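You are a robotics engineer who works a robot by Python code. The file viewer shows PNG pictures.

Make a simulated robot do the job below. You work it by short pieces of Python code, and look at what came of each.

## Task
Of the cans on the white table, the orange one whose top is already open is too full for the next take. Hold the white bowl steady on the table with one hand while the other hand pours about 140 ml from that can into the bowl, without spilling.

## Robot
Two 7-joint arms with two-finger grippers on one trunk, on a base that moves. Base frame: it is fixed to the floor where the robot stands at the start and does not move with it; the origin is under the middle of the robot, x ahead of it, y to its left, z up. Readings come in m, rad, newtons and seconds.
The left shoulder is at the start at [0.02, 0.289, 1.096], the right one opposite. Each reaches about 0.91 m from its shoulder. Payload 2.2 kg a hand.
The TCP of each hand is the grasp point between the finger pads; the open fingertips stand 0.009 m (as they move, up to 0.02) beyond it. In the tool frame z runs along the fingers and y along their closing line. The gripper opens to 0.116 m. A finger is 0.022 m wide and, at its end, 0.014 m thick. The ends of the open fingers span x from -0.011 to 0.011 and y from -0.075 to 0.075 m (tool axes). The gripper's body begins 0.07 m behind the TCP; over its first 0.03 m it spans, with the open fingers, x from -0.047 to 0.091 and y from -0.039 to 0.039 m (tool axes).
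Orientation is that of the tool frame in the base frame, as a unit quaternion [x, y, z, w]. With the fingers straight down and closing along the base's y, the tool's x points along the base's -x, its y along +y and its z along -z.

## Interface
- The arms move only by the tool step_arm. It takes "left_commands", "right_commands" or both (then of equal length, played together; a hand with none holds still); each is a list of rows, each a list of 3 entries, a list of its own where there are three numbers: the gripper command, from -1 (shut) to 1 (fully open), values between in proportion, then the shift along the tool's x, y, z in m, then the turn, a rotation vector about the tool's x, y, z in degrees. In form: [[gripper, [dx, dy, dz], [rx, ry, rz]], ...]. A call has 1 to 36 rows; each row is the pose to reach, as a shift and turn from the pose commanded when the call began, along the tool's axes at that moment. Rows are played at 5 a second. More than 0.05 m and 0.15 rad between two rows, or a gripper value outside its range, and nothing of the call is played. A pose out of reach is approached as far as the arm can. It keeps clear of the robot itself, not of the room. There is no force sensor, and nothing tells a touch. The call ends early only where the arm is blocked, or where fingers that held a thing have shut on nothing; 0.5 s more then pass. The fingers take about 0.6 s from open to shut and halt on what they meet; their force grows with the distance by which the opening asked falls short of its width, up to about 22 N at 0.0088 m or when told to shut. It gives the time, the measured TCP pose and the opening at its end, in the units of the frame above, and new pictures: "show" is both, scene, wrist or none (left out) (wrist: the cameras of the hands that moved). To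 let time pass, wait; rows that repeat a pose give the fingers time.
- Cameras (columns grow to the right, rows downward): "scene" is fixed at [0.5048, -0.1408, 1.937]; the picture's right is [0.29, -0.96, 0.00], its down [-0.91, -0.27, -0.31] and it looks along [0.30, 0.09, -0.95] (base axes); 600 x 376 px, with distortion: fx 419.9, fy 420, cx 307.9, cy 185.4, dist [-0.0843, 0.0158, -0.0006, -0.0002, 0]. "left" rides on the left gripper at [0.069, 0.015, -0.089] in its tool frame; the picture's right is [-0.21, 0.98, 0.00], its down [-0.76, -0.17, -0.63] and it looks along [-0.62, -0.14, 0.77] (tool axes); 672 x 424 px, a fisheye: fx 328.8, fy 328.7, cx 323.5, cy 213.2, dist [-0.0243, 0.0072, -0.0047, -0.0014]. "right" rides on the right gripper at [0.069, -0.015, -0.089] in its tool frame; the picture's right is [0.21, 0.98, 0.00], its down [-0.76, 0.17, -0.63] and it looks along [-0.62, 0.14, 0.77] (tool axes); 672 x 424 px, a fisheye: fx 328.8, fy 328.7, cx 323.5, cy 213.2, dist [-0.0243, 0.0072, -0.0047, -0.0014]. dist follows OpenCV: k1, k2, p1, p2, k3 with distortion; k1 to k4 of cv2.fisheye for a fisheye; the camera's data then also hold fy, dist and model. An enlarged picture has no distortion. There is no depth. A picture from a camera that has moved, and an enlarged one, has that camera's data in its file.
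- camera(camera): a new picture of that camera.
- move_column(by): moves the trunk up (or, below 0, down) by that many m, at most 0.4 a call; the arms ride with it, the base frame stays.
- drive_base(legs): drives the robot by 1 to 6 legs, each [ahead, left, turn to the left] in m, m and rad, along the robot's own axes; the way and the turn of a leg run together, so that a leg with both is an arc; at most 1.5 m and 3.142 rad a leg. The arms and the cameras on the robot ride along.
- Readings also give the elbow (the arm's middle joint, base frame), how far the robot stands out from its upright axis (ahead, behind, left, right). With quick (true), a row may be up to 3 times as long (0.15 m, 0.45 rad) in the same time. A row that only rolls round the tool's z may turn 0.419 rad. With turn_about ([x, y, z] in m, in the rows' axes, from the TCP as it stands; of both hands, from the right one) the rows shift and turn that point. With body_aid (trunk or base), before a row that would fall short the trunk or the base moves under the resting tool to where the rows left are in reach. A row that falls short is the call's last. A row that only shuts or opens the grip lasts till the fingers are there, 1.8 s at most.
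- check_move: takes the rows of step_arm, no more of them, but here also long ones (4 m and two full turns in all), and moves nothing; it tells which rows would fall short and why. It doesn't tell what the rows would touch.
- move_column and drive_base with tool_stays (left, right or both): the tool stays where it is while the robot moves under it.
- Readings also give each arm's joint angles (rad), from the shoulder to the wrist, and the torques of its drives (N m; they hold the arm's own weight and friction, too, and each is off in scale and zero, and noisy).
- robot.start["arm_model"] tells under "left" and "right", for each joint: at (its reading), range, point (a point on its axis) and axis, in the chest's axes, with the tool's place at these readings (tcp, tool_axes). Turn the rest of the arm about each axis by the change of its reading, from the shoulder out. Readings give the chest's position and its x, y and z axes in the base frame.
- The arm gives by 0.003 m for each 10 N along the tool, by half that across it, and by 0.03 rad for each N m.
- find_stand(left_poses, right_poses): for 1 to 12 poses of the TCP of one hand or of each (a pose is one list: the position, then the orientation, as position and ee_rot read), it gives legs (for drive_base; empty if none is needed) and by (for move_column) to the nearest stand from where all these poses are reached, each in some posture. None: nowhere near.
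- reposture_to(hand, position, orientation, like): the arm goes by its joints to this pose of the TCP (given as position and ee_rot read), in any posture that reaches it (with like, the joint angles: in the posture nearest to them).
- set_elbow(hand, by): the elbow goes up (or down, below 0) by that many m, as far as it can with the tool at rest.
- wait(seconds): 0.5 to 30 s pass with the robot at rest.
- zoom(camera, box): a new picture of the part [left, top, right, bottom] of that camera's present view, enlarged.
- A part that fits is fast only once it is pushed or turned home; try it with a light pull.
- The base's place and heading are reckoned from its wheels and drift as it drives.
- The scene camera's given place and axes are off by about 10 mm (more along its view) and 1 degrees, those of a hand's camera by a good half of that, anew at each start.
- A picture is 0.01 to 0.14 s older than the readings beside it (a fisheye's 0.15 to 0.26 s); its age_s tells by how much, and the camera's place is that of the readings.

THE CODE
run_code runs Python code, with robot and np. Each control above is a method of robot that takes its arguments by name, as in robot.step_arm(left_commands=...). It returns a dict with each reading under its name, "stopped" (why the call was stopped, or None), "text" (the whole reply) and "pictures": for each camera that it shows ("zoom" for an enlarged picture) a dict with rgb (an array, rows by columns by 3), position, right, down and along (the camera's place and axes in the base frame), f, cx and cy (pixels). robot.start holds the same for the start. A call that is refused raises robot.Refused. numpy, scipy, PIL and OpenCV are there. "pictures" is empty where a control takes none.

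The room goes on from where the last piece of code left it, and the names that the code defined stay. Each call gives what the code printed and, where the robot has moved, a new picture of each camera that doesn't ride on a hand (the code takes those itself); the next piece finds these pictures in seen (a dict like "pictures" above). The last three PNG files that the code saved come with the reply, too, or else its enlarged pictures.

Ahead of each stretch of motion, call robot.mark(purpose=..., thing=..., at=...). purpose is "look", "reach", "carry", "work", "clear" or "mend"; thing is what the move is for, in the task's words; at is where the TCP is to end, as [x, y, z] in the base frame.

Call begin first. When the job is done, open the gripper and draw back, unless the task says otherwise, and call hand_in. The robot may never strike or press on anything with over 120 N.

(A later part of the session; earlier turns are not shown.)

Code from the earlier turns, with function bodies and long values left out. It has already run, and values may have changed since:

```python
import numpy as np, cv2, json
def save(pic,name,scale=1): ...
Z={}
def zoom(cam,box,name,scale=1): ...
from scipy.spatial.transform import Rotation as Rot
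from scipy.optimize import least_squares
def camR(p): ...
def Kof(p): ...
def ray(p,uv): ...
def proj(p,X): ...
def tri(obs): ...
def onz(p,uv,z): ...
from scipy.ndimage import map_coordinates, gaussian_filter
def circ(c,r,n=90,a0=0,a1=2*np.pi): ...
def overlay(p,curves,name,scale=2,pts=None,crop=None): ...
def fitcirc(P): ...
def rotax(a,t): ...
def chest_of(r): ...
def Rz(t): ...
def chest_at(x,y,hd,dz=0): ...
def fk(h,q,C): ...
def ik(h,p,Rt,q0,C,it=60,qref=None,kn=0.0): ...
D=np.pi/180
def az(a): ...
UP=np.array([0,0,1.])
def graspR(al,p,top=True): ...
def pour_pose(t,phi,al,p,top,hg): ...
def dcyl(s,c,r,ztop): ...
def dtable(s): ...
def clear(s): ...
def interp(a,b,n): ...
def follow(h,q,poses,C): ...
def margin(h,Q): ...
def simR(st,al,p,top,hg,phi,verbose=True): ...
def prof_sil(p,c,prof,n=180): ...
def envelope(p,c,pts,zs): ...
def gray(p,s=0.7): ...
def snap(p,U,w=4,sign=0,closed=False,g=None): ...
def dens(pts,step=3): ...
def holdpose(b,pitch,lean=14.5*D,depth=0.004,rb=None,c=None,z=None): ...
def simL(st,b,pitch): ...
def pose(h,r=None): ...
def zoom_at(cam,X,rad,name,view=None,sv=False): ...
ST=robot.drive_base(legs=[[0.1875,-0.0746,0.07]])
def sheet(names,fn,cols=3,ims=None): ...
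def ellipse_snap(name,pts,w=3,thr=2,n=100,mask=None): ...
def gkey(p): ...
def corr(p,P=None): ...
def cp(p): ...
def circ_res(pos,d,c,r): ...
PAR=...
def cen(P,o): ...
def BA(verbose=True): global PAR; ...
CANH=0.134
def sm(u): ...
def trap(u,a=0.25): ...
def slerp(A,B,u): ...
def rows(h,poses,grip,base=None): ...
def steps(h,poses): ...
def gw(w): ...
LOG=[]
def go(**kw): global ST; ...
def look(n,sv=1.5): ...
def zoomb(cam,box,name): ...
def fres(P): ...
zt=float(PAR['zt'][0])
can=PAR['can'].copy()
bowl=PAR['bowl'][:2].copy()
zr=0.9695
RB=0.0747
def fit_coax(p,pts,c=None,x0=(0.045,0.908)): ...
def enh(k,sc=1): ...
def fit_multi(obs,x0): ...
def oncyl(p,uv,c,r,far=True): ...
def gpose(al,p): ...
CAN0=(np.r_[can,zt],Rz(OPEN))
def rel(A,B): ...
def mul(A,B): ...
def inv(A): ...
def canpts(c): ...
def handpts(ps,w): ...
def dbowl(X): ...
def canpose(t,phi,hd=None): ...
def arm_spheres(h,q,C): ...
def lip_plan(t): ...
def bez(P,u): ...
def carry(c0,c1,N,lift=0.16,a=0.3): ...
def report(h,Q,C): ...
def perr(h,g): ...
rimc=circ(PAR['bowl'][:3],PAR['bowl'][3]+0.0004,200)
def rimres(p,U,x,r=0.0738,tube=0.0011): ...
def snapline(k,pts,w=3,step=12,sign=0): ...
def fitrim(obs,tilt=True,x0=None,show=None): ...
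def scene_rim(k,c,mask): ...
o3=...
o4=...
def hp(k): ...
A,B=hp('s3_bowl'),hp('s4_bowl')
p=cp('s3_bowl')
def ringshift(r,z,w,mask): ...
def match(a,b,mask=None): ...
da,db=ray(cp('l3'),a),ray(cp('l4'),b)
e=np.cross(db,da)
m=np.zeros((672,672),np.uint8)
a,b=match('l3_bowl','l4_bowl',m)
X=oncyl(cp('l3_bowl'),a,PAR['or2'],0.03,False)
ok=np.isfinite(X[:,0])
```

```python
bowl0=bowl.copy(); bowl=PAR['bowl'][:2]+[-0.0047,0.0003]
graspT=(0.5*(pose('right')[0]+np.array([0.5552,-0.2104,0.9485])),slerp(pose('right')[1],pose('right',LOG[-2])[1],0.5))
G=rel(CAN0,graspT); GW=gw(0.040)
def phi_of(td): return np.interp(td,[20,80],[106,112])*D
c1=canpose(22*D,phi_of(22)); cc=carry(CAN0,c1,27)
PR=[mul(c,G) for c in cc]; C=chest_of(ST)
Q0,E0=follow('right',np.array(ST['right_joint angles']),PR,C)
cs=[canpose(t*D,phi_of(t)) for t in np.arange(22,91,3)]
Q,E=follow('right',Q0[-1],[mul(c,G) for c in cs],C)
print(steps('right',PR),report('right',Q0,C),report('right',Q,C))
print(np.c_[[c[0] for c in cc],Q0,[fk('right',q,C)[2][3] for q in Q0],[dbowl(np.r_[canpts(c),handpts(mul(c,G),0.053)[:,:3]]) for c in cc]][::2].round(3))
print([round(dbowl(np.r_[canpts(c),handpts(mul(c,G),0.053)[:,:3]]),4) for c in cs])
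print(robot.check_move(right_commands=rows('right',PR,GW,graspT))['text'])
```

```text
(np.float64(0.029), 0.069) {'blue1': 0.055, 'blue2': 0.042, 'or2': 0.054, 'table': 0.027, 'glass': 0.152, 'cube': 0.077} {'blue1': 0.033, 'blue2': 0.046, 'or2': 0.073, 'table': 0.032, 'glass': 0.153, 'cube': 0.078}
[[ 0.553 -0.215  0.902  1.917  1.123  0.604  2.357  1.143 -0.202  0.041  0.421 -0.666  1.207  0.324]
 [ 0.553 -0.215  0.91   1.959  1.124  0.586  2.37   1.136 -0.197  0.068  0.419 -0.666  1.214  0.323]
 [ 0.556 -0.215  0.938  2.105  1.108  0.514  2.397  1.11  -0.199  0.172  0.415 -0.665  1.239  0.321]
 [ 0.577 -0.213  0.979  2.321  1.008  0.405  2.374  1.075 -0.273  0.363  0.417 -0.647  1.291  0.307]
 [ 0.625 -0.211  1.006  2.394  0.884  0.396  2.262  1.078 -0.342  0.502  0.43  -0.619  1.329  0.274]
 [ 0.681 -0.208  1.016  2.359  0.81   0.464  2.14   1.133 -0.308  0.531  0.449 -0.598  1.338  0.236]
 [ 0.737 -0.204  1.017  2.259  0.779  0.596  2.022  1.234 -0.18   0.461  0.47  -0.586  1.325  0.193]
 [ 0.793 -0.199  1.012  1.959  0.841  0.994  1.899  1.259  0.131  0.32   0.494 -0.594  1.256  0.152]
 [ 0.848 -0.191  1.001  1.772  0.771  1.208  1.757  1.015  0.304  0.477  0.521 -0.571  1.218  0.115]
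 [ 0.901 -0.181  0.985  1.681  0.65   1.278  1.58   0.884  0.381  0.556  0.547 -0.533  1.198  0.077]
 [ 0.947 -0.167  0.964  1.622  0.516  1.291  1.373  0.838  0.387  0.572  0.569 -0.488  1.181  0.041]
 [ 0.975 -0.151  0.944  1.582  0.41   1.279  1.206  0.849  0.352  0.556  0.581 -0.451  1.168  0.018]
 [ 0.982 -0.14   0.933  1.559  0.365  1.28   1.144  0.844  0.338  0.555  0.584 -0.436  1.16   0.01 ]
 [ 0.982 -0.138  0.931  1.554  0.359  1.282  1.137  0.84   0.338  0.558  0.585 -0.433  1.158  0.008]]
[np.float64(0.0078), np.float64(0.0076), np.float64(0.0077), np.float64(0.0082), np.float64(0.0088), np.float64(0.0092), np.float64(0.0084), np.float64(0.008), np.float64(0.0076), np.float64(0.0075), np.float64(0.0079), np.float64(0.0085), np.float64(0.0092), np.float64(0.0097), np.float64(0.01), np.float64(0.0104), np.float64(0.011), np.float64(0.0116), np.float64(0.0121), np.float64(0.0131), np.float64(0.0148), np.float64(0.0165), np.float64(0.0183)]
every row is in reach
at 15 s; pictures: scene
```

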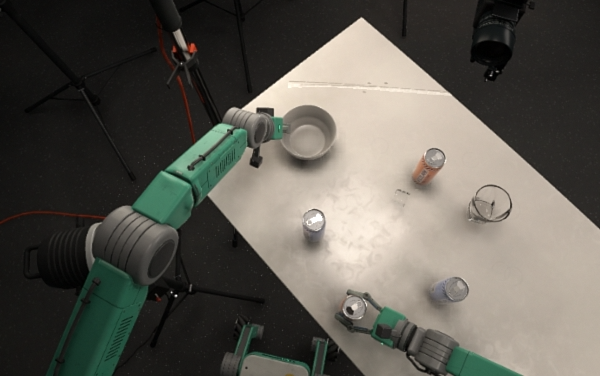

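```python
c1=canpose(18*D,phi_of(18),(0.083,-0.006)); cc=carry(CAN0,c1,27); PR=[mul(c,G) for c in cc]
Q0,E0=follow('right',np.array(ST['right_joint angles']),PR,C); print(report('right',Q0,C),Q0[-1])
robot.mark(purpose='carry',thing='the open orange can',at=PR[-1][0].round(3).tolist())
go(right_commands=rows('right',PR,GW,graspT)); CMD=PR[-1]
print(perr('right',CMD))
look(5,0)
zoomb('scene',[275,95,385,185],'s5_all'); zoom_at('scene',mul(c1,(np.array([0,0,CANH]),np.eye(3)))[0],0.04,'s5_can',Z['s5']); zoomb('left',[0,60,150,330],'l5_can')
def cancurves(c): return [c[0]+circ([0,0,z],r,60)@c[1].T for z,r in((CANH,0.0245),(0.006,0.0265))]+[c[0]+np.array([[0.012+0.007*np.cos(a),0.0095*np.sin(a),0.1295] for a in np.linspace(0,6.28,20)])@c[1].T,circ([*bowl,zr],RB,80)]
sheet(['l5','r5','s5_all','s5_can'],'a9.png',2,[overlay(cp(k),cancurves(c1),None,1) for k in['l5','r5','s5_all','s5_can']])
```

```text
{'blue1': 0.058, 'blue2': 0.042, 'or2': 0.046, 'table': 0.027, 'glass': 0.143, 'cube': 0.073} [1.5366 0.382  1.3125 1.1361 0.8836 0.3017 0.5413]
t: 19.9
left_position: [0.9348, 0.0683, 0.9647]
left_ee_rot: [-0.081, 0.961, -0.107, 0.244]
left_width: 0.0044
left_joint angles: [1.997, -0.225, 0.106, 0.951, 0.15, -0.501, 0.234]
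left_joint torques: [27.36, 0.2, 1.45, -7.62, -0.13, 0.68, 0.06]
left_elbow: [0.5304, 0.1579, 1.2931]
right_position: [0.982, -0.1255, 0.9801]
right_ee_rot: [0.768, 0.368, 0.52, -0.072]
right_width: 0.0382
right_joint angles: [1.553, 0.41, 1.309, 1.183, 0.853, 0.311, 0.579]
right_joint torques: [26.31, 0.58, 8.85, -0.68, -0.24, -0.44, -0.15]
right_elbow: [0.5792, -0.4475, 1.1605]
right joints allow a turn about the tool's z of: [3.316, -6.283]
trunk travel left (down, up): [-0.318, 0.172]
robot x, y, heading: [0.1861, -0.0656, 0.066]
stands out: [0.827, 0.31, 0.357, 0.486]
chest position: [0.1932, -0.0663, 1.1736]
chest axes: [[0.9977, 0.0679, -0.0058], [-0.0679, 0.9977, 0.0003], [0.0058, 0.0001, 1.0]]
stopped in row 26 (right hand): the held thing left the tool; the commanded pose is now the measured one
(array([-0.0015, -0.0017,  0.0033]), array([0.18, 0.13, 0.05]))
at 20 s; pictures: scene, a9.png
```

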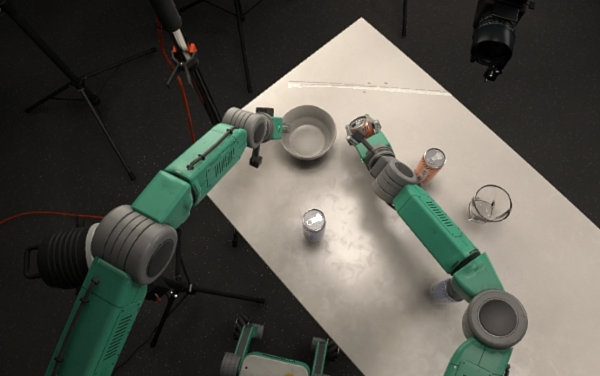

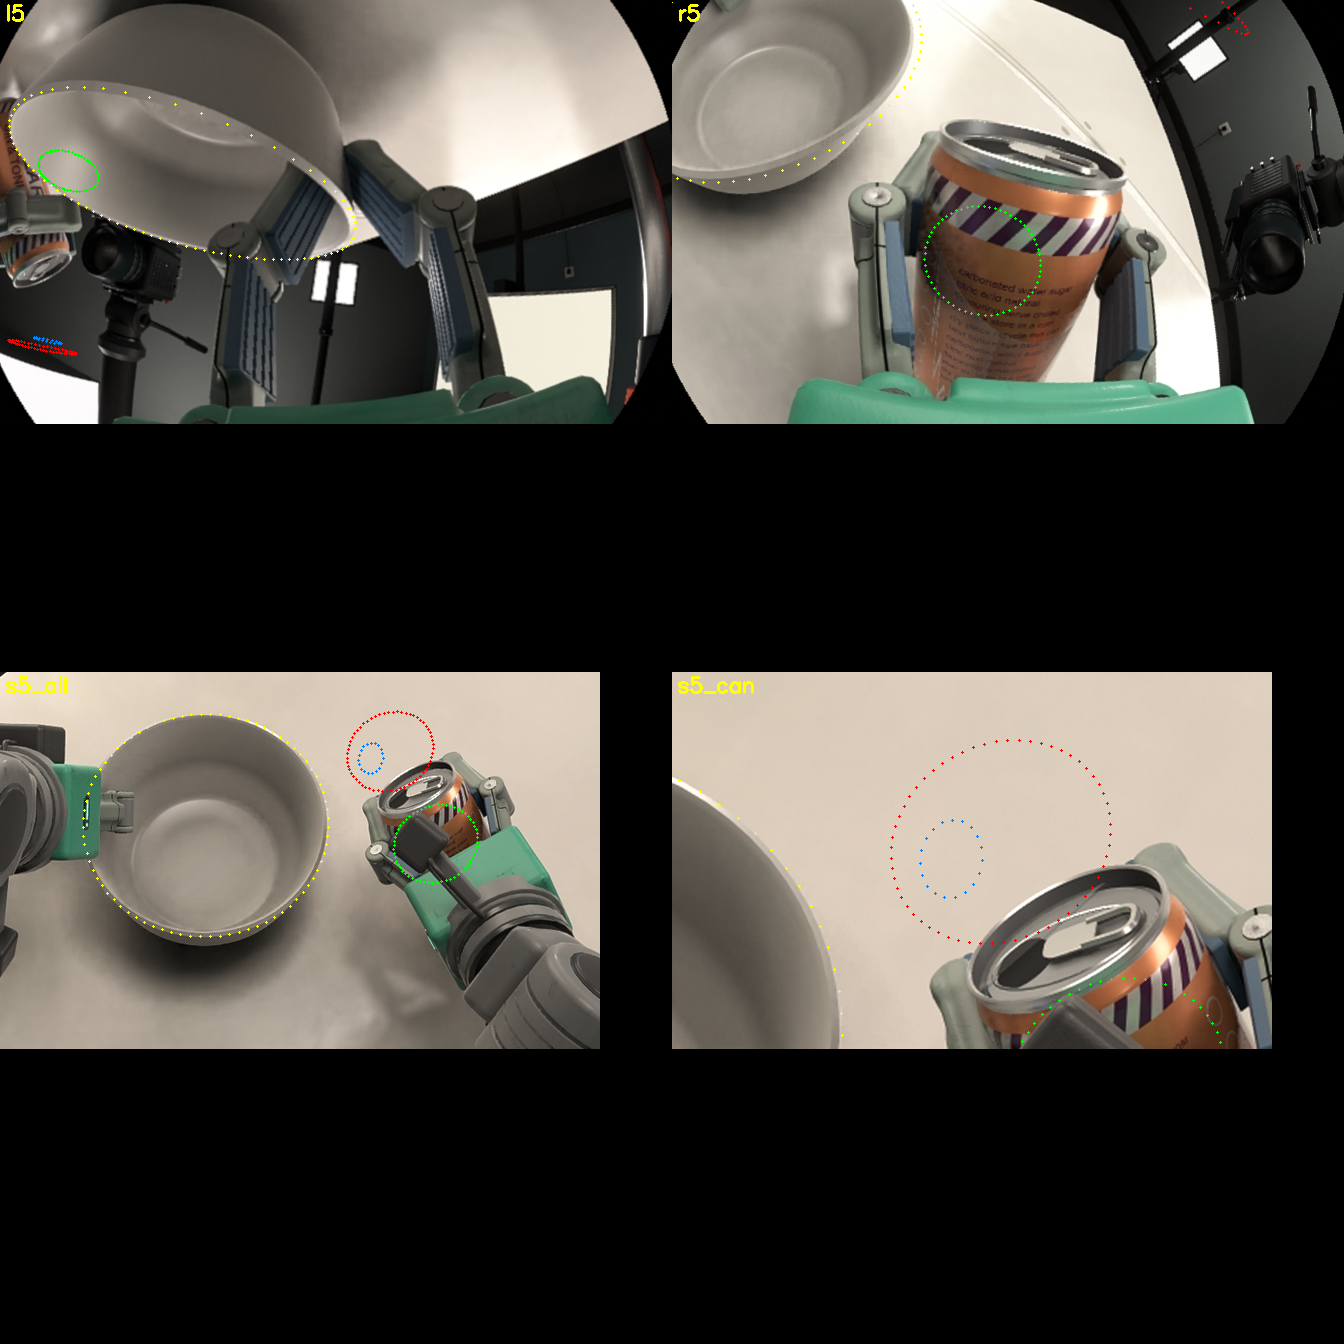

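```python
zoomb('right',[215,100,480,410],'r5_can'); zoomb('scene',[335,105,395,165],'s5_can2'); zoomb('right',[245,105,465,215],'r5_top'); zoomb('left',[0,80,100,300],'l5_can2')
sheet(['r5_can','r5_top','l5_can2','s5_can2'],'a10.png',2)
zoomb('right',[200,250,330,420],'r5_low'); zoomb('right',[0,100,300,424],'r5_left'); zoomb('scene',[270,90,480,340],'s5_way'); zoomb('left',[0,0,150,150],'l5_low')
sheet(['r5_low','r5_left','l5_low','s5_way'],'b10.png',2)
```

```text
at 20 s; pictures: a10.png, b10.png
```

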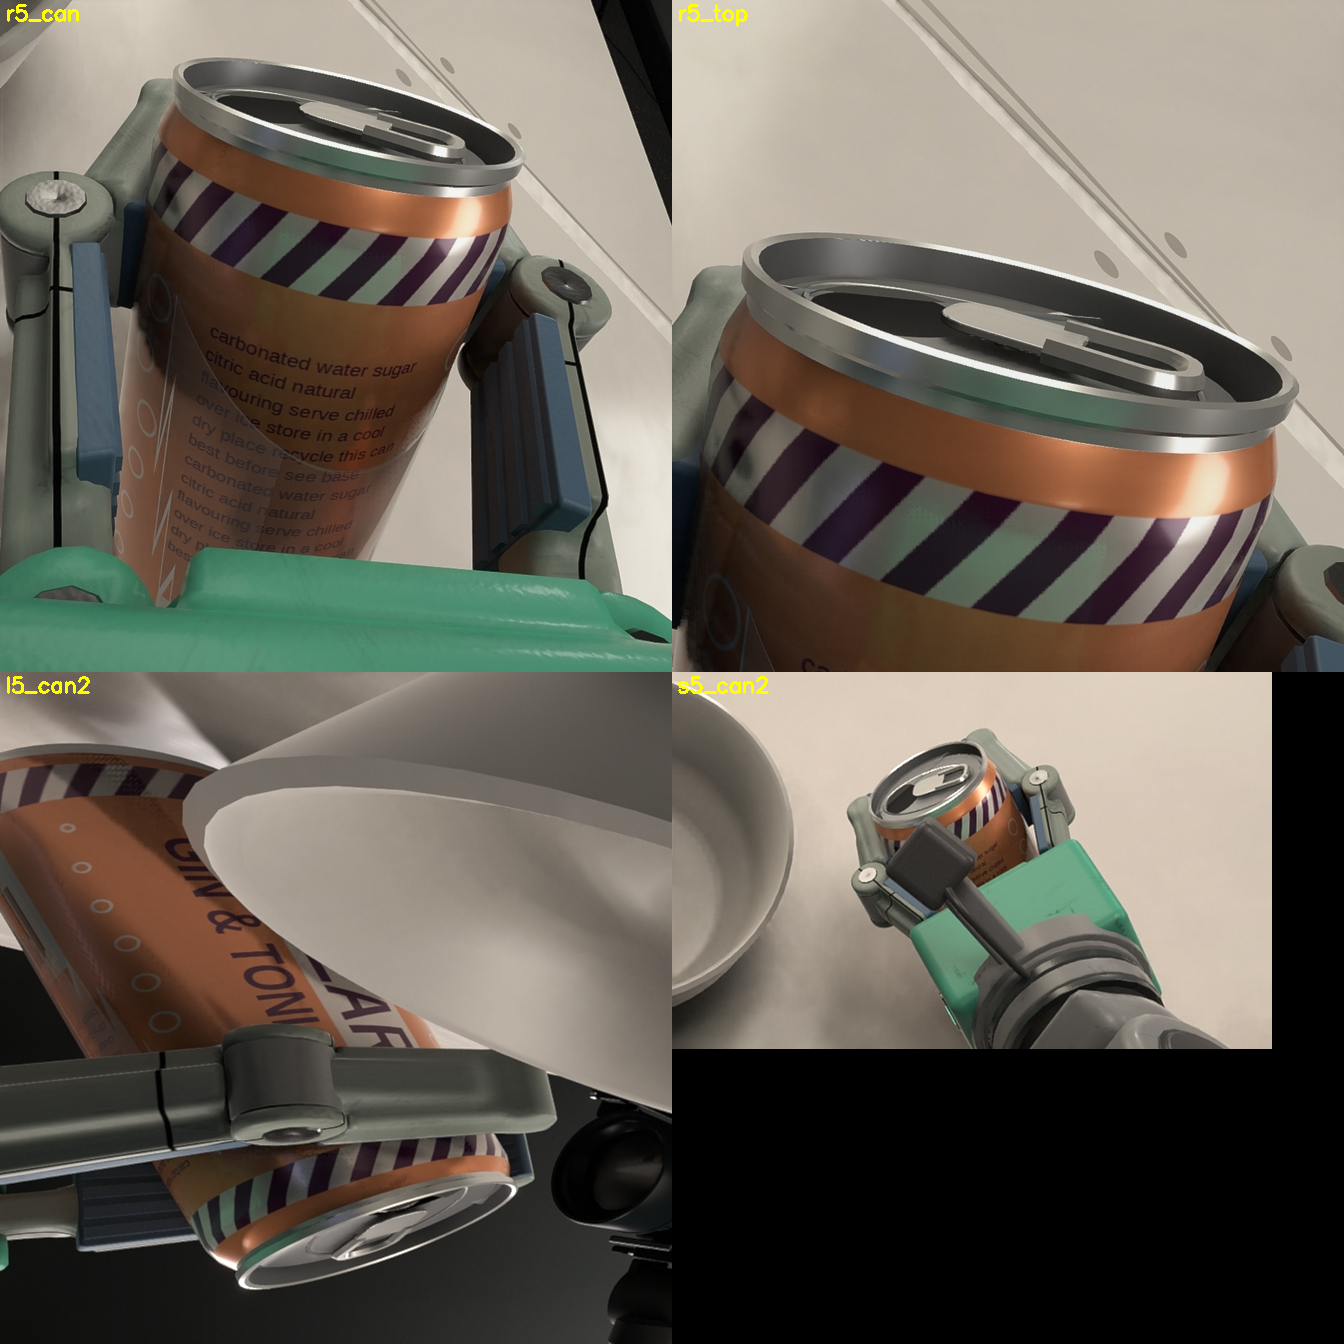

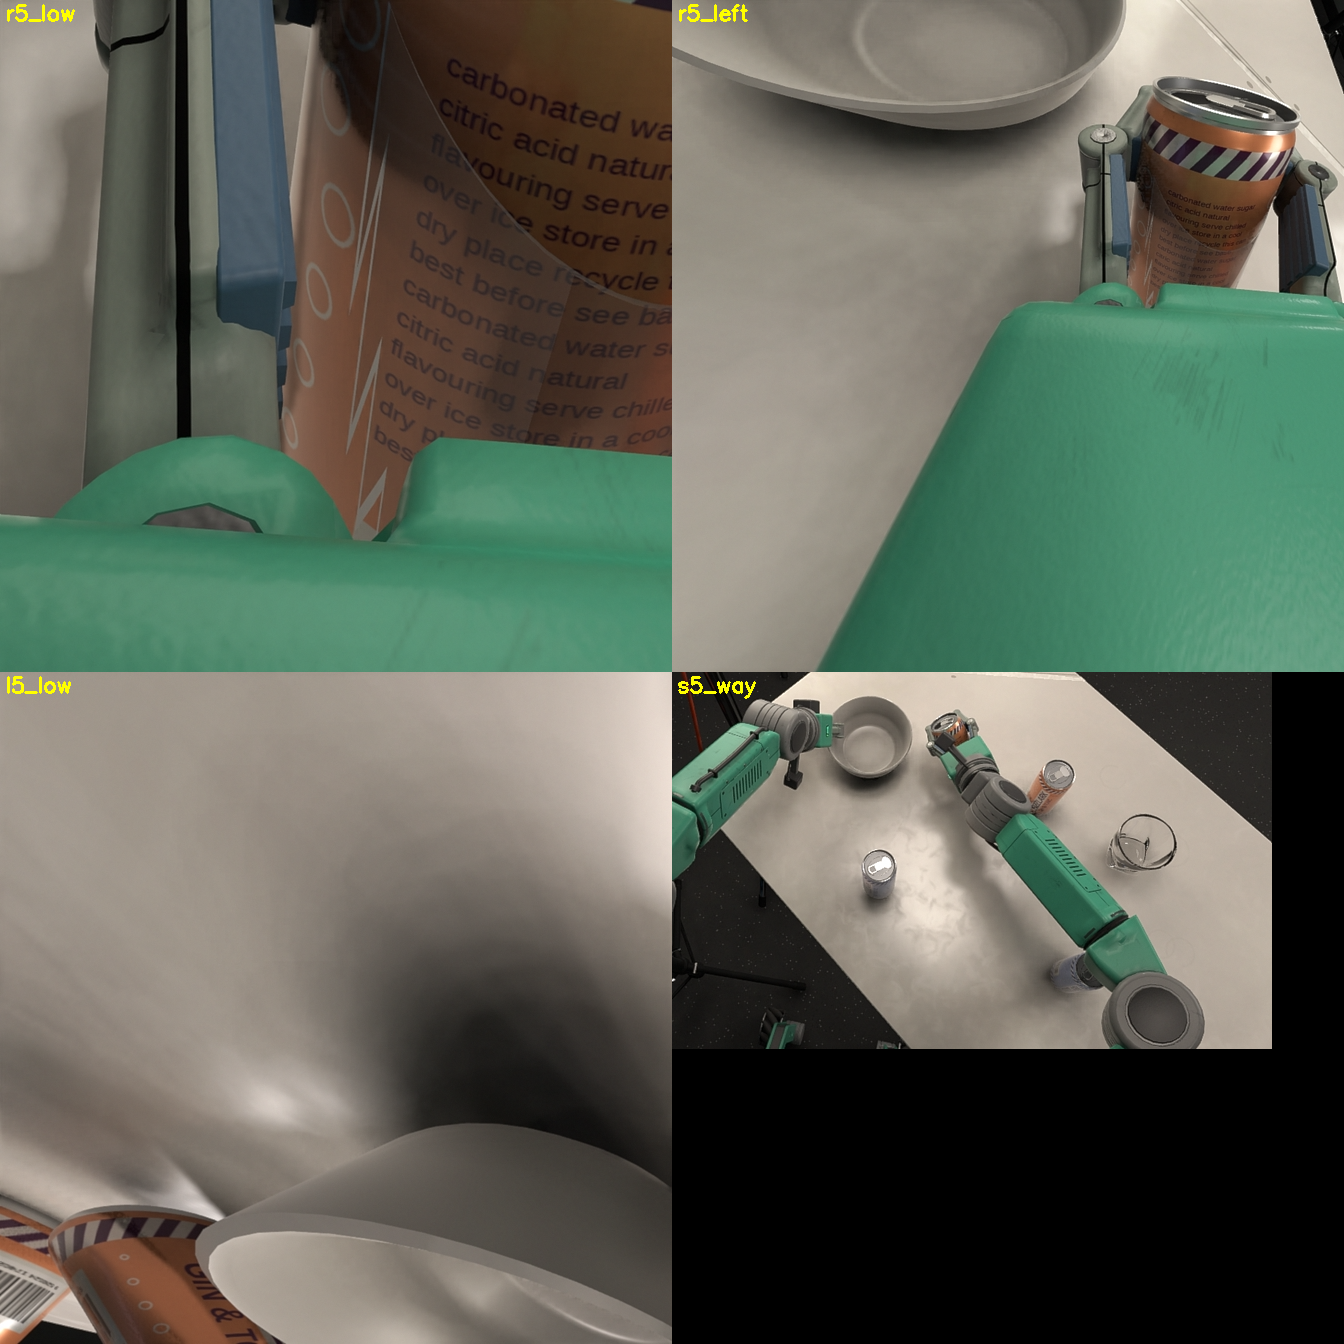

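```python
def fitcan(rims,sides,c0,holes=(),verbose=True):
    RL=[(cp(k),np.atleast_2d(ray(cp(k),U))) for k,U in rims]; SLs=[(cp(k),np.atleast_2d(ray(cp(k),U))) for k,U in sides]; HL=[(cp(k),ray(cp(k),U),np.array(X)) for k,U,X in holes]
    top0=c0[0]+c0[1][:,2]*CANH
    def mk(x): R=Rot.from_rotvec(x[3:]).as_matrix()@c0[1]; return top0+x[:3]-R[:,2]*CANH,R
    def res(x):
        o,R=mk(x); out=[]
        for p,d in RL: out.append(circ_res(R.T@(p['position']-o),d@R,np.array([0,0,0.1329]),0.0238)-0.0013)
        for p,d in SLs: n=np.cross(d,R[:,2]); n/=np.linalg.norm(n,axis=1)[:,None]; out.append(np.abs(n@(o-p['position']))-0.0267)
        for p,d,X in HL: out.append(np.cross(o+R@X-p['position'],d))
        return np.concatenate(out+[x[3:]*1e-4])*1e3
    s=least_squares(res,np.zeros(6),x_scale=[.001]*3+[.02]*3); c=mk(s.x); a=c[1][:,2]
    if verbose: print('res',s.fun[:-3].round(1),'\nbase',c[0],'axis',a,'tilt %.1f toward %.1f'%(np.arccos(a[2])/D,np.arctan2(a[1],a[0])/D),'xdir',c[1][:,0])
    return c
g=(np.array([0.92,-0.16,0.92]),rotax(np.cross(UP,az(35*D)),38*D)@Rz(106*D))
TABC=[0,0,0.132]
c5=fitcan([('r5_top',[(70,262),(100,238),(170,231),(300,245),(450,283),(560,330),(626,385)]),('l5_can2',[(238,610),(255,618),(330,603),(420,571),(500,531),(518,514)]),('s5_can2',[(198,138),(210,108),(245,80),(285,69),(308,76)])],
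 [('r5_can',[(140,280),(120,400),(463,350),(420,452),(376,552)]),('l5_can2',[(2,245),(45,315),(88,385),(165,510),(436,372)])],g,
 holes=[('r5_top',(275,312),[0.008,0,0.1315]),('r5_top',(530,375),[-0.0185,0,0.1315])])
print('in tool',rel(pose('right'),c5))
for r_,z_ in((0.0265,0),(0.0265,0.005),(0.023,0)): print((c5[0]+circ([0,0,z_],r_)@c5[1].T)[:,2].min()-zt)
sheet(['r5_can','r5_top','l5_can2','s5_can2'],'a11.png',2,[overlay(cp(k),cancurves(c5),None,1) for k in['r5_can','r5_top','l5_can2','s5_can2']])
```

```text
res [ 4.1  2.  -0.1 -2.4 -2.5 -2.7  0.1  4.1  1.7 -4.2 -4.5 -3.5  0.3  0.4 -4.4 -1.8 -1.  -0.4 -1.5 -3.  -1.3 -0.5  0.3 -3.3 -2.2 -1.   1.  -1.9 -1.3
  6.8 -0.1  0.6  3.1  0.2] 
base [ 0.9187 -0.19    0.9216] axis [0.457  0.5523 0.6973] tilt 45.8 toward 50.4 xdir [ 0.1572  0.7214 -0.6744]
in tool (array([-0.0934, -0.01  , -0.0527]), array([[-0.1908,  0.2459,  0.9503],
       [-0.6016, -0.7943,  0.0848],
       [ 0.7757, -0.5555,  0.2994]]))
0.0010915190363270932
0.004577811050860636
0.0036003741839485404
at 20 s; pictures: a11.png
```

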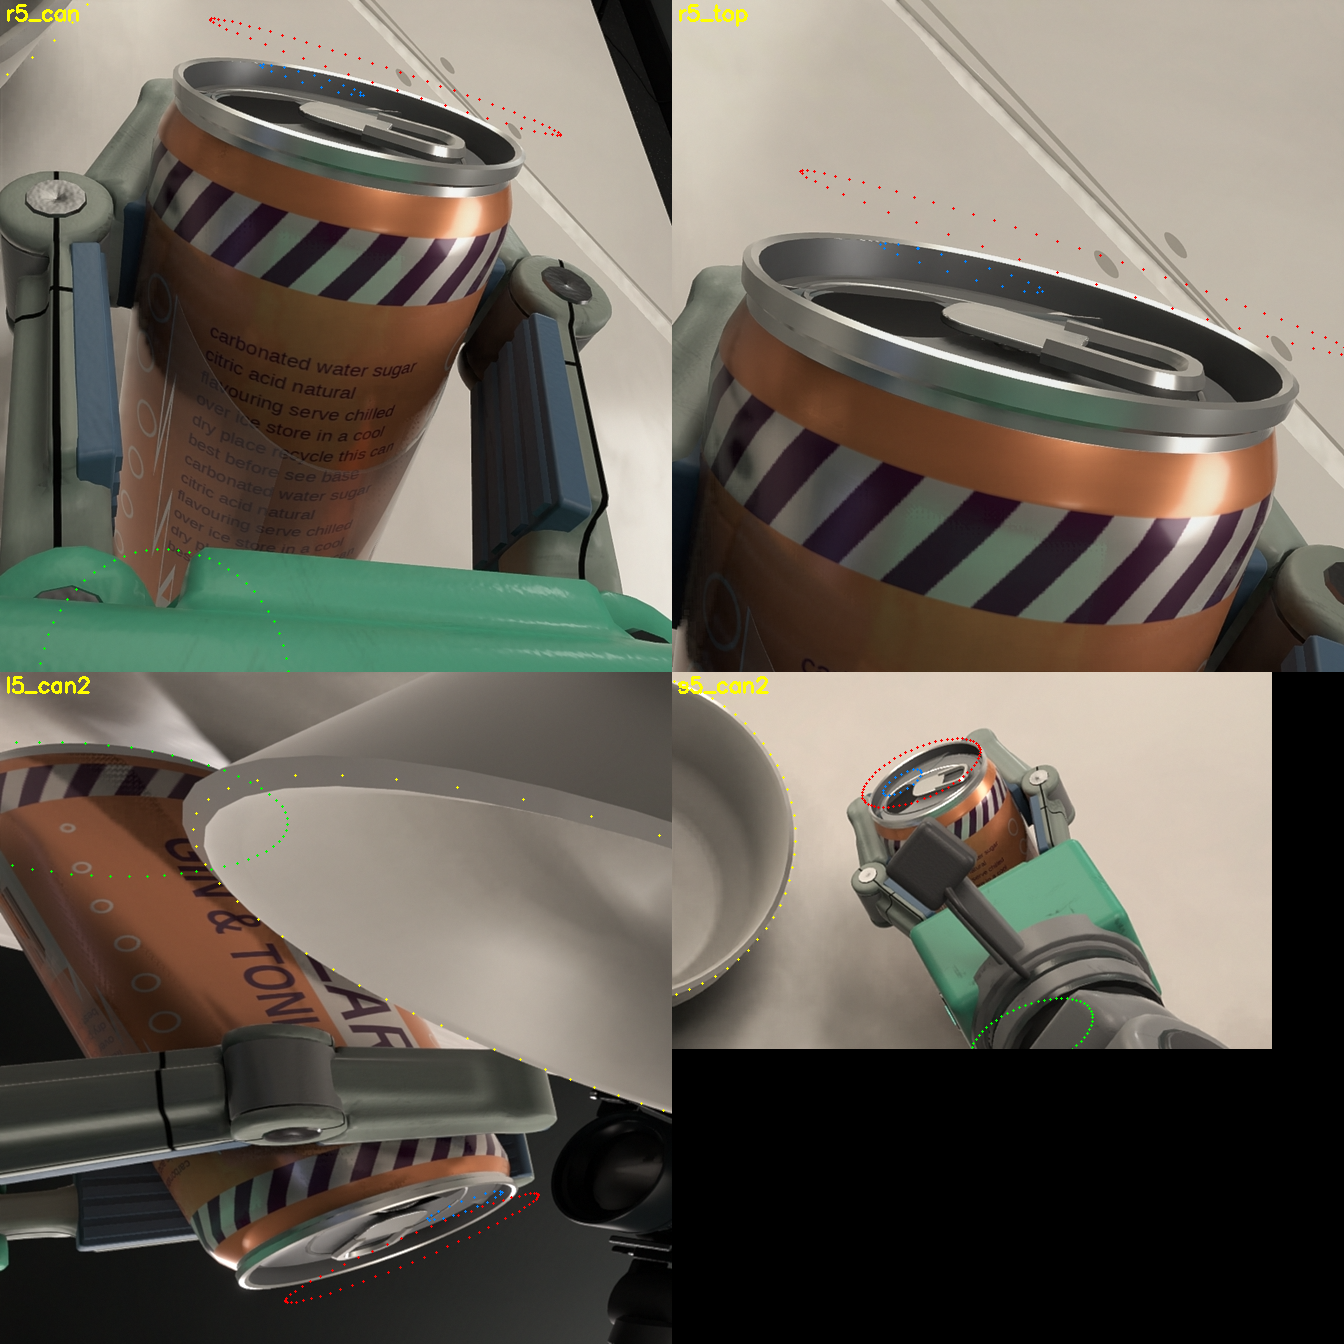

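```python
_A=np.linspace(0,2*np.pi,1440,endpoint=False); _CS=np.c_[np.cos(_A),np.sin(_A),0*_A]
def circ_res2(pos,d,c,r):
    X=c+r*_CS-pos; dist=np.sqrt(np.maximum((X**2).sum(1)[None]-(d@X.T)**2,0)).min(1)
    t=(c[2]-pos[2])/d[:,2]; Y=pos+d*t[:,None]; return dist*np.where((np.linalg.norm(Y[:,:2]-c[:2],axis=1)<r)&(t>0),-1,1)
def fitcan(rims,sides,c0,holes=(),verbose=True):
    RL=[(cp(k),np.atleast_2d(ray(cp(k),U))) for k,U in rims]; SLs=[(cp(k),np.atleast_2d(ray(cp(k),U))) for k,U in sides]; HL=[(cp(k),ray(cp(k),U),np.array(X)) for k,U,X in holes]
    top0=c0[0]+c0[1][:,2]*CANH
    def mk(x): R=Rot.from_rotvec(x[3:]).as_matrix()@c0[1]; return top0+x[:3]-R[:,2]*CANH,R
    def res(x):
        o,R=mk(x); out=[]
        for p,d in RL: out.append(circ_res2(R.T@(p['position']-o),d@R,np.array([0,0,0.1335]),0.0244)-0.0007)
        for p,d in SLs: n=np.cross(d,R[:,2]); n/=np.linalg.norm(n,axis=1)[:,None]; out.append(np.abs(n@(o-p['position']))-0.0267)
        for p,d,X in HL: out.append(0.5*np.cross(o+R@X-p['position'],d))
        return np.concatenate(out+[x[3:]*1e-4])*1e3
    h=np.array([2e-4]*3+[4e-3]*3); jac=lambda x:np.array([(res(x+h*e)-res(x-h*e))/(2*h@e) for e in np.eye(6)]).T
    s=least_squares(res,np.zeros(6),jac,x_scale=[.001]*3+[.02]*3); c=mk(s.x); a=c[1][:,2]
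    if verbose: print('res',s.fun[:-3].round(1),'\nbase',c[0],'top',c[0]+a*CANH,'axis',a,'tilt %.1f toward %.1f'%(np.arccos(a[2])/D,np.arctan2(a[1],a[0])/D),'xdir',c[1][:,0])
    return c
top,e=tri([(cp('r5_top'),(350,325)),(cp('l5_can2'),(378,560)),(cp('s5_can2'),(255,111))]); print(top,e)
Rg_=rotax(np.cross(UP,az(45*D)),42*D)@Rz(106*D)
c5=fitcan([('r5_top',[(70,262),(100,238),(170,231),(300,245),(450,283),(560,330),(626,385)]),('l5_can2',[(238,610),(255,618),(330,603),(420,571),(500,531),(518,514)]),('s5_can2',[(198,138),(210,108),(245,80),(285,69),(308,76)])],
 [('r5_can',[(140,280),(120,400),(463,350),(420,452),(376,552)]),('l5_can2',[(2,245),(45,315),(88,385),(165,510),(436,372)])],(top-Rg_[:,2]*CANH,Rg_),
 holes=[('r5_top',(275,312),[0.008,0,0.1315]),('r5_top',(530,375),[-0.0185,0,0.1315])])
print('in tool',rel(pose('right'),c5)); print('before',inv(G))
for r_,z_ in((0.0265,0),(0.0265,0.005),(0.023,0)): print((c5[0]+circ([0,0,z_],r_)@c5[1].T)[:,2].min()-zt)
sheet(['r5_can','r5_top','l5_can2','s5_can2'],'a12.png',2,[overlay(cp(k),cancurves(c5),None,1) for k in['r5_can','r5_top','l5_can2','s5_can2']])
```

```text
[ 0.9731 -0.1196  1.0142] [0.0019 0.0019 0.003 ]
res [ 1.8 -0.1 -0.5  0.1  0.7  0.3 -1.2  0.6  0.  -0.3 -0.9 -1.6 -0.4 -1.7  0.   2.   2.4  1.6 -0.7 -1.1 -2.3 -1.4 -0.7  0.4  0.3  0.2  0.1 -1.9  0.5
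  0.2  0.5  0.1  0.5  0. ] 
base [ 0.9237 -0.1945  0.9156] top [ 0.9755 -0.119   1.0135] axis [0.3861 0.563  0.7307] tilt 43.1 toward 55.6 xdir [-0.7649  0.6382 -0.0876]
in tool (array([-0.0997, -0.0052, -0.0484]), array([[ 0.0936,  0.2215,  0.9707],
       [-0.9719,  0.2318,  0.0408],
       [-0.216 , -0.9472,  0.237 ]]))
before (array([-0.046 , -0.0007,  0.0109]), array([[ 0.1384, -0.316 ,  0.9386],
       [-0.9096, -0.4156, -0.0057],
       [ 0.3919, -0.8529, -0.345 ]]))
-0.003968442428866403
-0.0003151058742369983
-0.001579557556418254
at 20 s; pictures: a12.png
```

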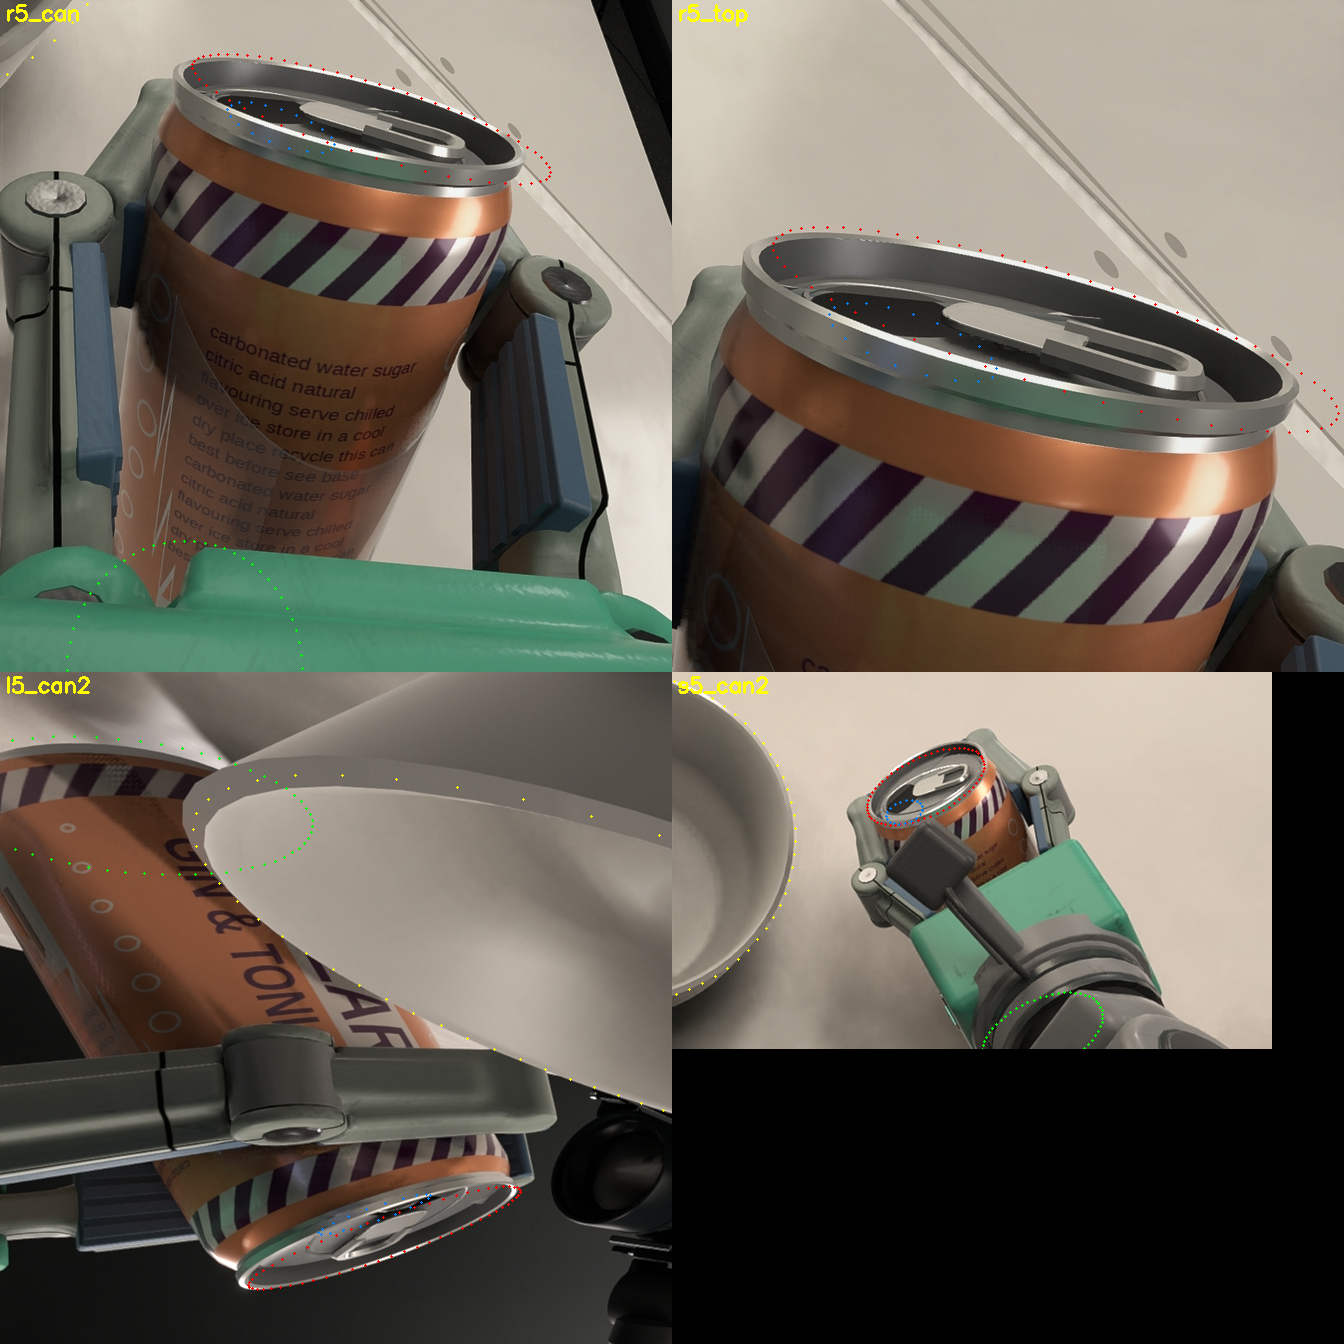

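```python
for k in['r0','r1','r2','r3','r4','r5','r5_can','l0','l1','l2','l3','l4','l5','l5_can2']:
    p=Z[k]; t,R=rel(p['tool'],(p['position'],camR(p))); print(k,t,Rot.from_matrix(R).as_rotvec()/D,p['age_s'])
p=cp('r5_top'); print(onz(p,[(434,264),(503,245),(610,350)],zt)[:,:2]-np.array([PAR['d1'],PAR['d2'],PAR['d3']]))
sheet(['r5_left','s5_can2'],'a13.png',2,[overlay(cp('r5_left'),[circ([*bowl,zr],RB,200)],None,1),overlay(cp('s5_can2'),[np.array([pose('right')[0]+pose('right')[1]@[0.0127,s*0.0382,-0.0265] for s in(-1,1)])],None,1)])
print(proj(cp('s5_can2'),np.array([pose('right')[0]+pose('right')[1]@[0.0127,s*0.0382,-0.0265] for s in(-1,1)])))
print(proj(cp('r5_can'),np.array([pose('right')[0]+pose('right')[1]@[0.0127,s*0.0382,-0.0265] for s in(-1,1)])))
```

```text
r0 [ 0.0701 -0.015  -0.09  ] [-32.8167 -26.4903  74.3046] 0.177
r1 [ 0.0675 -0.0139 -0.0887] [-33.171  -26.4186  74.5836] 0.163
r2 [ 0.0685 -0.0145 -0.0879] [-32.8364 -26.5444  74.3038] 0.179
r3 [ 0.068  -0.0171 -0.0889] [-32.9296 -26.396   74.4143] 0.159
r4 [ 0.0686 -0.0168 -0.0878] [-32.9962 -26.3957  74.4172] 0.166
r5 [ 0.0683 -0.0157 -0.0884] [-33.0027 -26.4927  74.3109] 0.156
r5_can [ 0.0683 -0.0157 -0.0884] [-33.0027 -26.4927  74.3109] 0.156
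l0 [ 0.0692  0.0168 -0.0878] [-28.0795 -35.0133  97.9243] 0.19
l1 [ 0.0698  0.0158 -0.09  ] [-28.111  -34.8113  97.8577] 0.176
l2 [ 0.0677  0.0157 -0.0898] [-28.1513 -34.6454  97.9572] 0.192
l3 [ 0.0688  0.0148 -0.089 ] [-27.9117 -34.8383  97.8504] 0.205
l4 [ 0.0661  0.0166 -0.0898] [-27.7257 -34.7796  97.9034] 0.179
l5 [ 0.069   0.0167 -0.0891] [-27.7612 -34.8186  97.8982] 0.202
l5_can2 [ 0.069   0.0167 -0.0891] [-27.7612 -34.8186  97.8982] 0.202
[[-0.0049  0.0026]
 [-0.0056  0.0027]
 [-0.006   0.0029]]
[[190.9756 207.0742]
 [362.6133 109.3746]]
[[ 61.5348 203.1684]
 [577.5786 289.8671]]
at 20 s; pictures: a13.png
```

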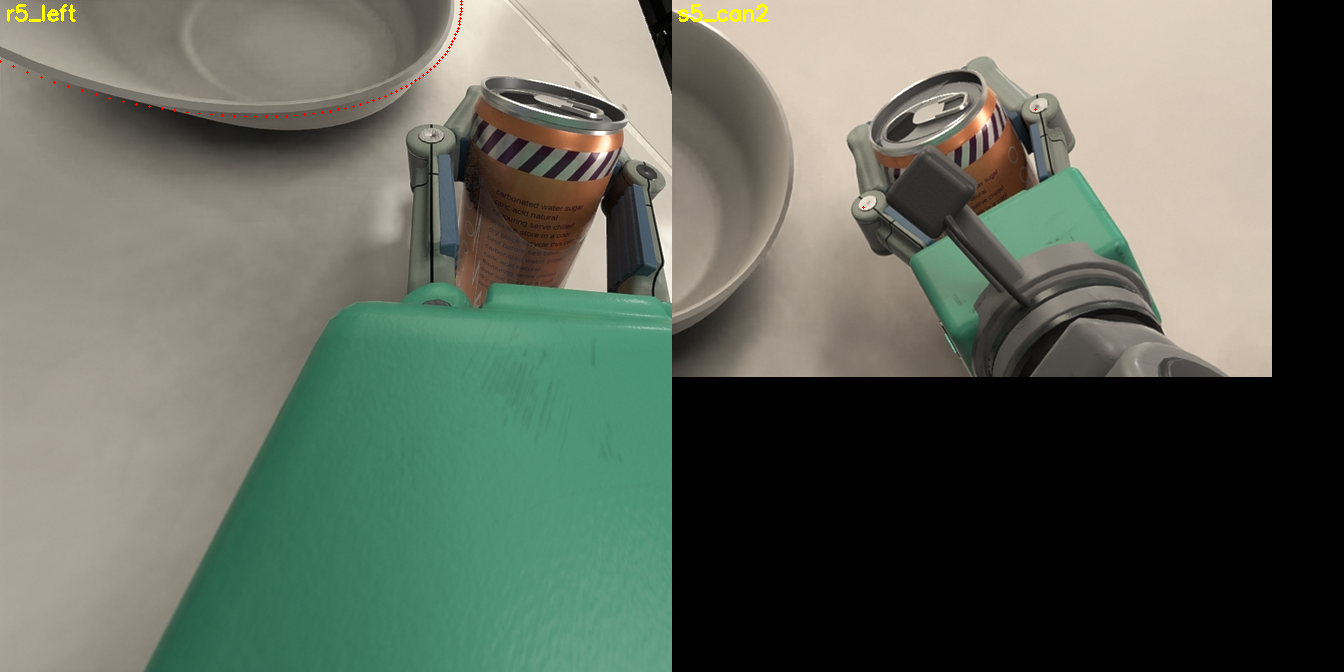

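```python
CAMT={h:(np.array([0.069,s*0.015,-0.089]),Rot.from_matrix([rel(Z[k]['tool'],(Z[k]['position'],camR(Z[k])))[1] for k in[h[0]+str(i) for i in range(6)]]).mean().as_matrix()) for h,s in(('left',1),('right',-1))}
def pin(k,T=None):
    # a copy of view k whose camera sits at the nominal mount on tool pose T
    p=dict(Z[k]); T=p['tool'] if T is None else T; t,R=mul(T,CAMT[p['cam']]); p.update(position=t,right=R[:,0],down=R[:,1],along=R[:,2]); p.pop('R0',None); p.pop('gk',None); Z[k+'p']=p; return k+'p'
# label marks on the can, in the can frame, from the view before the grasp
p=cp('r2_canall'); LAB={n:rel(CAN0,(oncyl(p,[uv],can,0.0267,False)[0],np.eye(3)))[0] for n,uv in dict(c=(231,344),r=(390,391),b=(211,431),e=(372,466)).items()}; print(LAB)
T5=(pose('right')[0]+[0.002,-0.001,0],pose('right')[1])
a,b=pin('r5_top',T5),pin('r5_can',T5)
c5=fitcan([(a,[(70,262),(100,238),(170,231),(300,245),(450,283),(560,330),(626,385)])],[(b,[(140,280),(120,400),(463,350),(420,452),(376,552)]),('l5_can2',[(2,245),(45,315),(88,385),(165,510),(436,372)])],(c5[0],c5[1]@Rz(-30*D)),
 holes=[(b,(210,330),LAB['c']),(b,(415,367),LAB['r']),(b,(186,440),LAB['b']),(b,(358,477),LAB['e'])])
print('in tool',rel(T5,c5))
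p=cp(b); q=dict(p); q['position']=c5[1].T@(p['position']-c5[0])
for k in('right','down','along'): q[k]=c5[1].T@p[k]
X=oncyl(q,[(178,295),(195,360),(230,415),(270,450),(330,472),(380,472),(425,440)],np.zeros(2),0.0267,False); W=c5[0]+X@c5[1].T
print(X,W[:,2],'level on axis',(W[:,2]-c5[0][2])/c5[1][2,2])
Hh=cancurves(c5)[2]; print('hole z min',Hh[:,2].min(),Hh[0],Hh[Hh[:,2].argmin()])
for r_,z_ in((0.0265,0),(0.0265,0.005),(0.023,0)): Y=c5[0]+circ([0,0,z_],r_)@c5[1].T; print(Y[Y[:,2].argmin()],Y[:,2].min()-zt)
spot=circ([*Hh[Hh[:,2].argmin()][:2],zt],0.02,40)
sheet([b,'s5_can2'],'a14.png',2,[overlay(cp(k),cancurves(c5)+[spot],None,1) for k in[b,'s5_can2']])
```

```text
{'c': array([0.0056, 0.0261, 0.1073]), 'r': array([-0.0197,  0.018 ,  0.1069]), 'b': array([0.0054, 0.0261, 0.083 ]), 'e': array([-0.0225,  0.0144,  0.0821])}
res [ 0.2 -1.2 -0.4  0.2  0.2 -0.6 -0.9 -1.6 -1.  -0.7 -0.9 -1.4 -0.6 -0.   0.6  1.6 -2.2 -0.7 -0.4 -0.2  0.1 -0.3  0.2  0.9 -2.1  0.7  2.3  0.1  1.1] 
base [ 0.9264 -0.1987  0.9196] top [ 0.978  -0.1176  1.0129] axis [0.3848 0.6058 0.6964] tilt 45.9 toward 57.6 xdir [-0.298   0.7956 -0.5275]
in tool (array([-0.0978, -0.0013, -0.0513]), array([[-0.1154,  0.2468,  0.9622],
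       [-0.9061, -0.4231, -0.0001],
       [ 0.4071, -0.8718,  0.2724]]))
[[ 0.0093  0.025   0.1094]
 [ 0.0051  0.0262  0.1023]
 [-0.001   0.0267  0.0972]
 [-0.0068  0.0258  0.094 ]
 [-0.0144  0.0225  0.0917]
 [-0.0203  0.0173  0.0904]
 [-0.0249  0.0097  0.0923]] [1.003  1.0009 1.0008 1.0011 1.0019 1.0017 1.0017] level on axis [0.1198 0.1168 0.1166 0.1171 0.1183 0.1179 0.1179]
hole z min 0.9975369009811195 [ 0.9706 -0.1052  0.9997] [ 0.9785 -0.1077  0.9975]
[ 0.9368 -0.1835  0.9006] -0.0009281588205111158
[ 0.9387 -0.1805  0.904 ] 0.002553714986574307
[ 0.9354 -0.1855  0.9031] 0.0015830640668113016
at 20 s; pictures: a14.png
```

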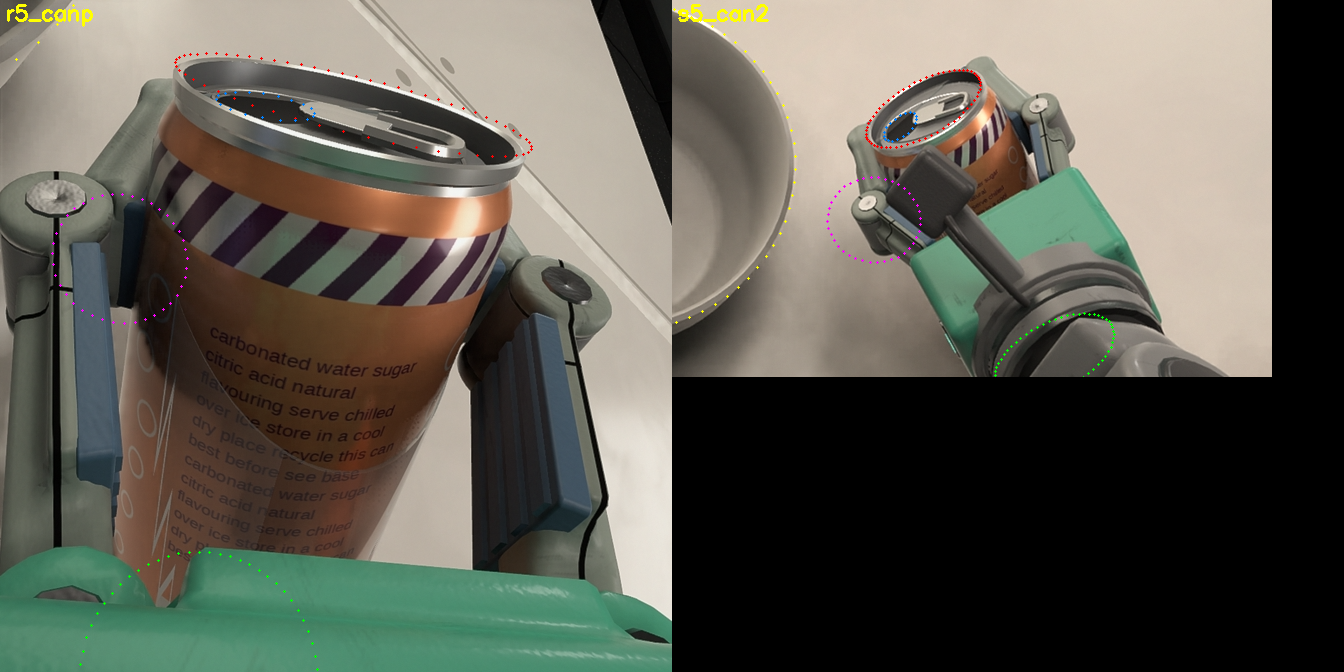

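```python
T=pose('right'); Rct=rotax(np.array([0,1,0.]),-15*D)   # can axis in the tool frame: x turned 15 deg toward z
axw=T[1]@Rct[:,0]; pinch=T[0]+T[1]@[0,0,-0.024]; base=pinch-axw*0.102; aT=np.arctan2(axw[1],axw[0]); tl=np.arccos(axw[2])
F=base+0.025*(az(aT)*np.cos(tl)-UP*np.sin(tl)); print(F,tl/D,aT/D)
N=12; PR=[]
for u in np.linspace(0,1,N+1)[1:]:
    f=sm(u/0.8); Rr=rotax(np.cross(UP,az(aT)),-f*15.5*D); s=0.102-0.017*sm((u-0.35)/0.65)
    pp=F+Rr@(base+axw*s-F); R=Rr@T[1]@rotax(np.array([0,1,0.]),-15*D*f)
    PR.append((pp-R@[0,0,-0.024+0.001*f],R))
print(np.array([p[0]-T[0] for p in PR])[::2],PR[-1][1][:,0],Rr@axw)
C=chest_of(ST); Q,E=follow('right',np.array(ST['right_joint angles']),PR,C); print(report('right',Q,C),Q[-1],steps('right',PR))
assert min(report('right',Q,C).values())>0.02
robot.mark(purpose='mend',thing='the open orange can, which slid in the grip',at=PR[-1][0].round(3).tolist())
go(right_commands=rows('right',PR,GW)); print(perr('right',PR[-1]))
look(6,0); zoomb('right',[215,40,520,410],'r6_can'); zoomb('scene',[325,105,405,185],'s6_can'); zoomb('left',[0,80,100,300],'l6_can')
sheet(['r6_can','l6_can','r6','s6_can'],'a15.png',2)
```

```text
[ 0.9352 -0.1837  0.9012] 45.112109269353454 58.0007641371955
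[[-0.0004 -0.0007  0.0005]
 [-0.0031 -0.0051  0.0033]
 [-0.0075 -0.0121  0.0067]
 [-0.0131 -0.0209  0.0058]
 [-0.0172 -0.0274  0.0016]
 [-0.0186 -0.0297 -0.0025]] [0.2618 0.419  0.8694] [0.2618 0.419  0.8694]
{'blue1': 0.105, 'blue2': 0.037, 'or2': 0.043, 'table': 0.053, 'glass': 0.132, 'cube': 0.052} [1.5093 0.5111 1.3808 1.2972 0.7829 0.3681 0.6804] (np.float64(0.005), 0.016)
t: 23.3
left_position: [0.9338, 0.0684, 0.963]
left_ee_rot: [-0.081, 0.961, -0.106, 0.243]
left_width: 0.0044
left_joint angles: [1.997, -0.225, 0.108, 0.951, 0.15, -0.499, 0.234]
left_joint torques: [26.71, 1.14, 1.18, -8.1, -0.13, 0.46, 0.06]
left_elbow: [0.5304, 0.1579, 1.2931]
right_position: [0.9635, -0.1579, 0.9771]
right_ee_rot: [0.788, 0.325, 0.515, -0.09]
right_width: 0.0382
right_joint angles: [1.51, 0.524, 1.391, 1.325, 0.749, 0.387, 0.703]
right_joint torques: [26.32, 0.8, 9.65, 0.18, -0.5, -0.51, -0.1]
right_elbow: [0.5665, -0.4886, 1.1502]
right joints allow a turn about the tool's z of: [3.142, -6.109]
trunk travel left (down, up): [-0.318, 0.172]
robot x, y, heading: [0.1861, -0.0656, 0.066]
stands out: [0.805, 0.309, 0.356, 0.522]
chest position: [0.1922, -0.0684, 1.1739]
chest axes: [[0.9977, 0.068, -0.0057], [-0.068, 0.9977, 0.0011], [0.0057, -0.0007, 1.0]]
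(array([ 0.0003, -0.0024,  0.0002]), array([-0.04, -0.26, -0.04]))
at 23 s; pictures: scene, a15.png
```

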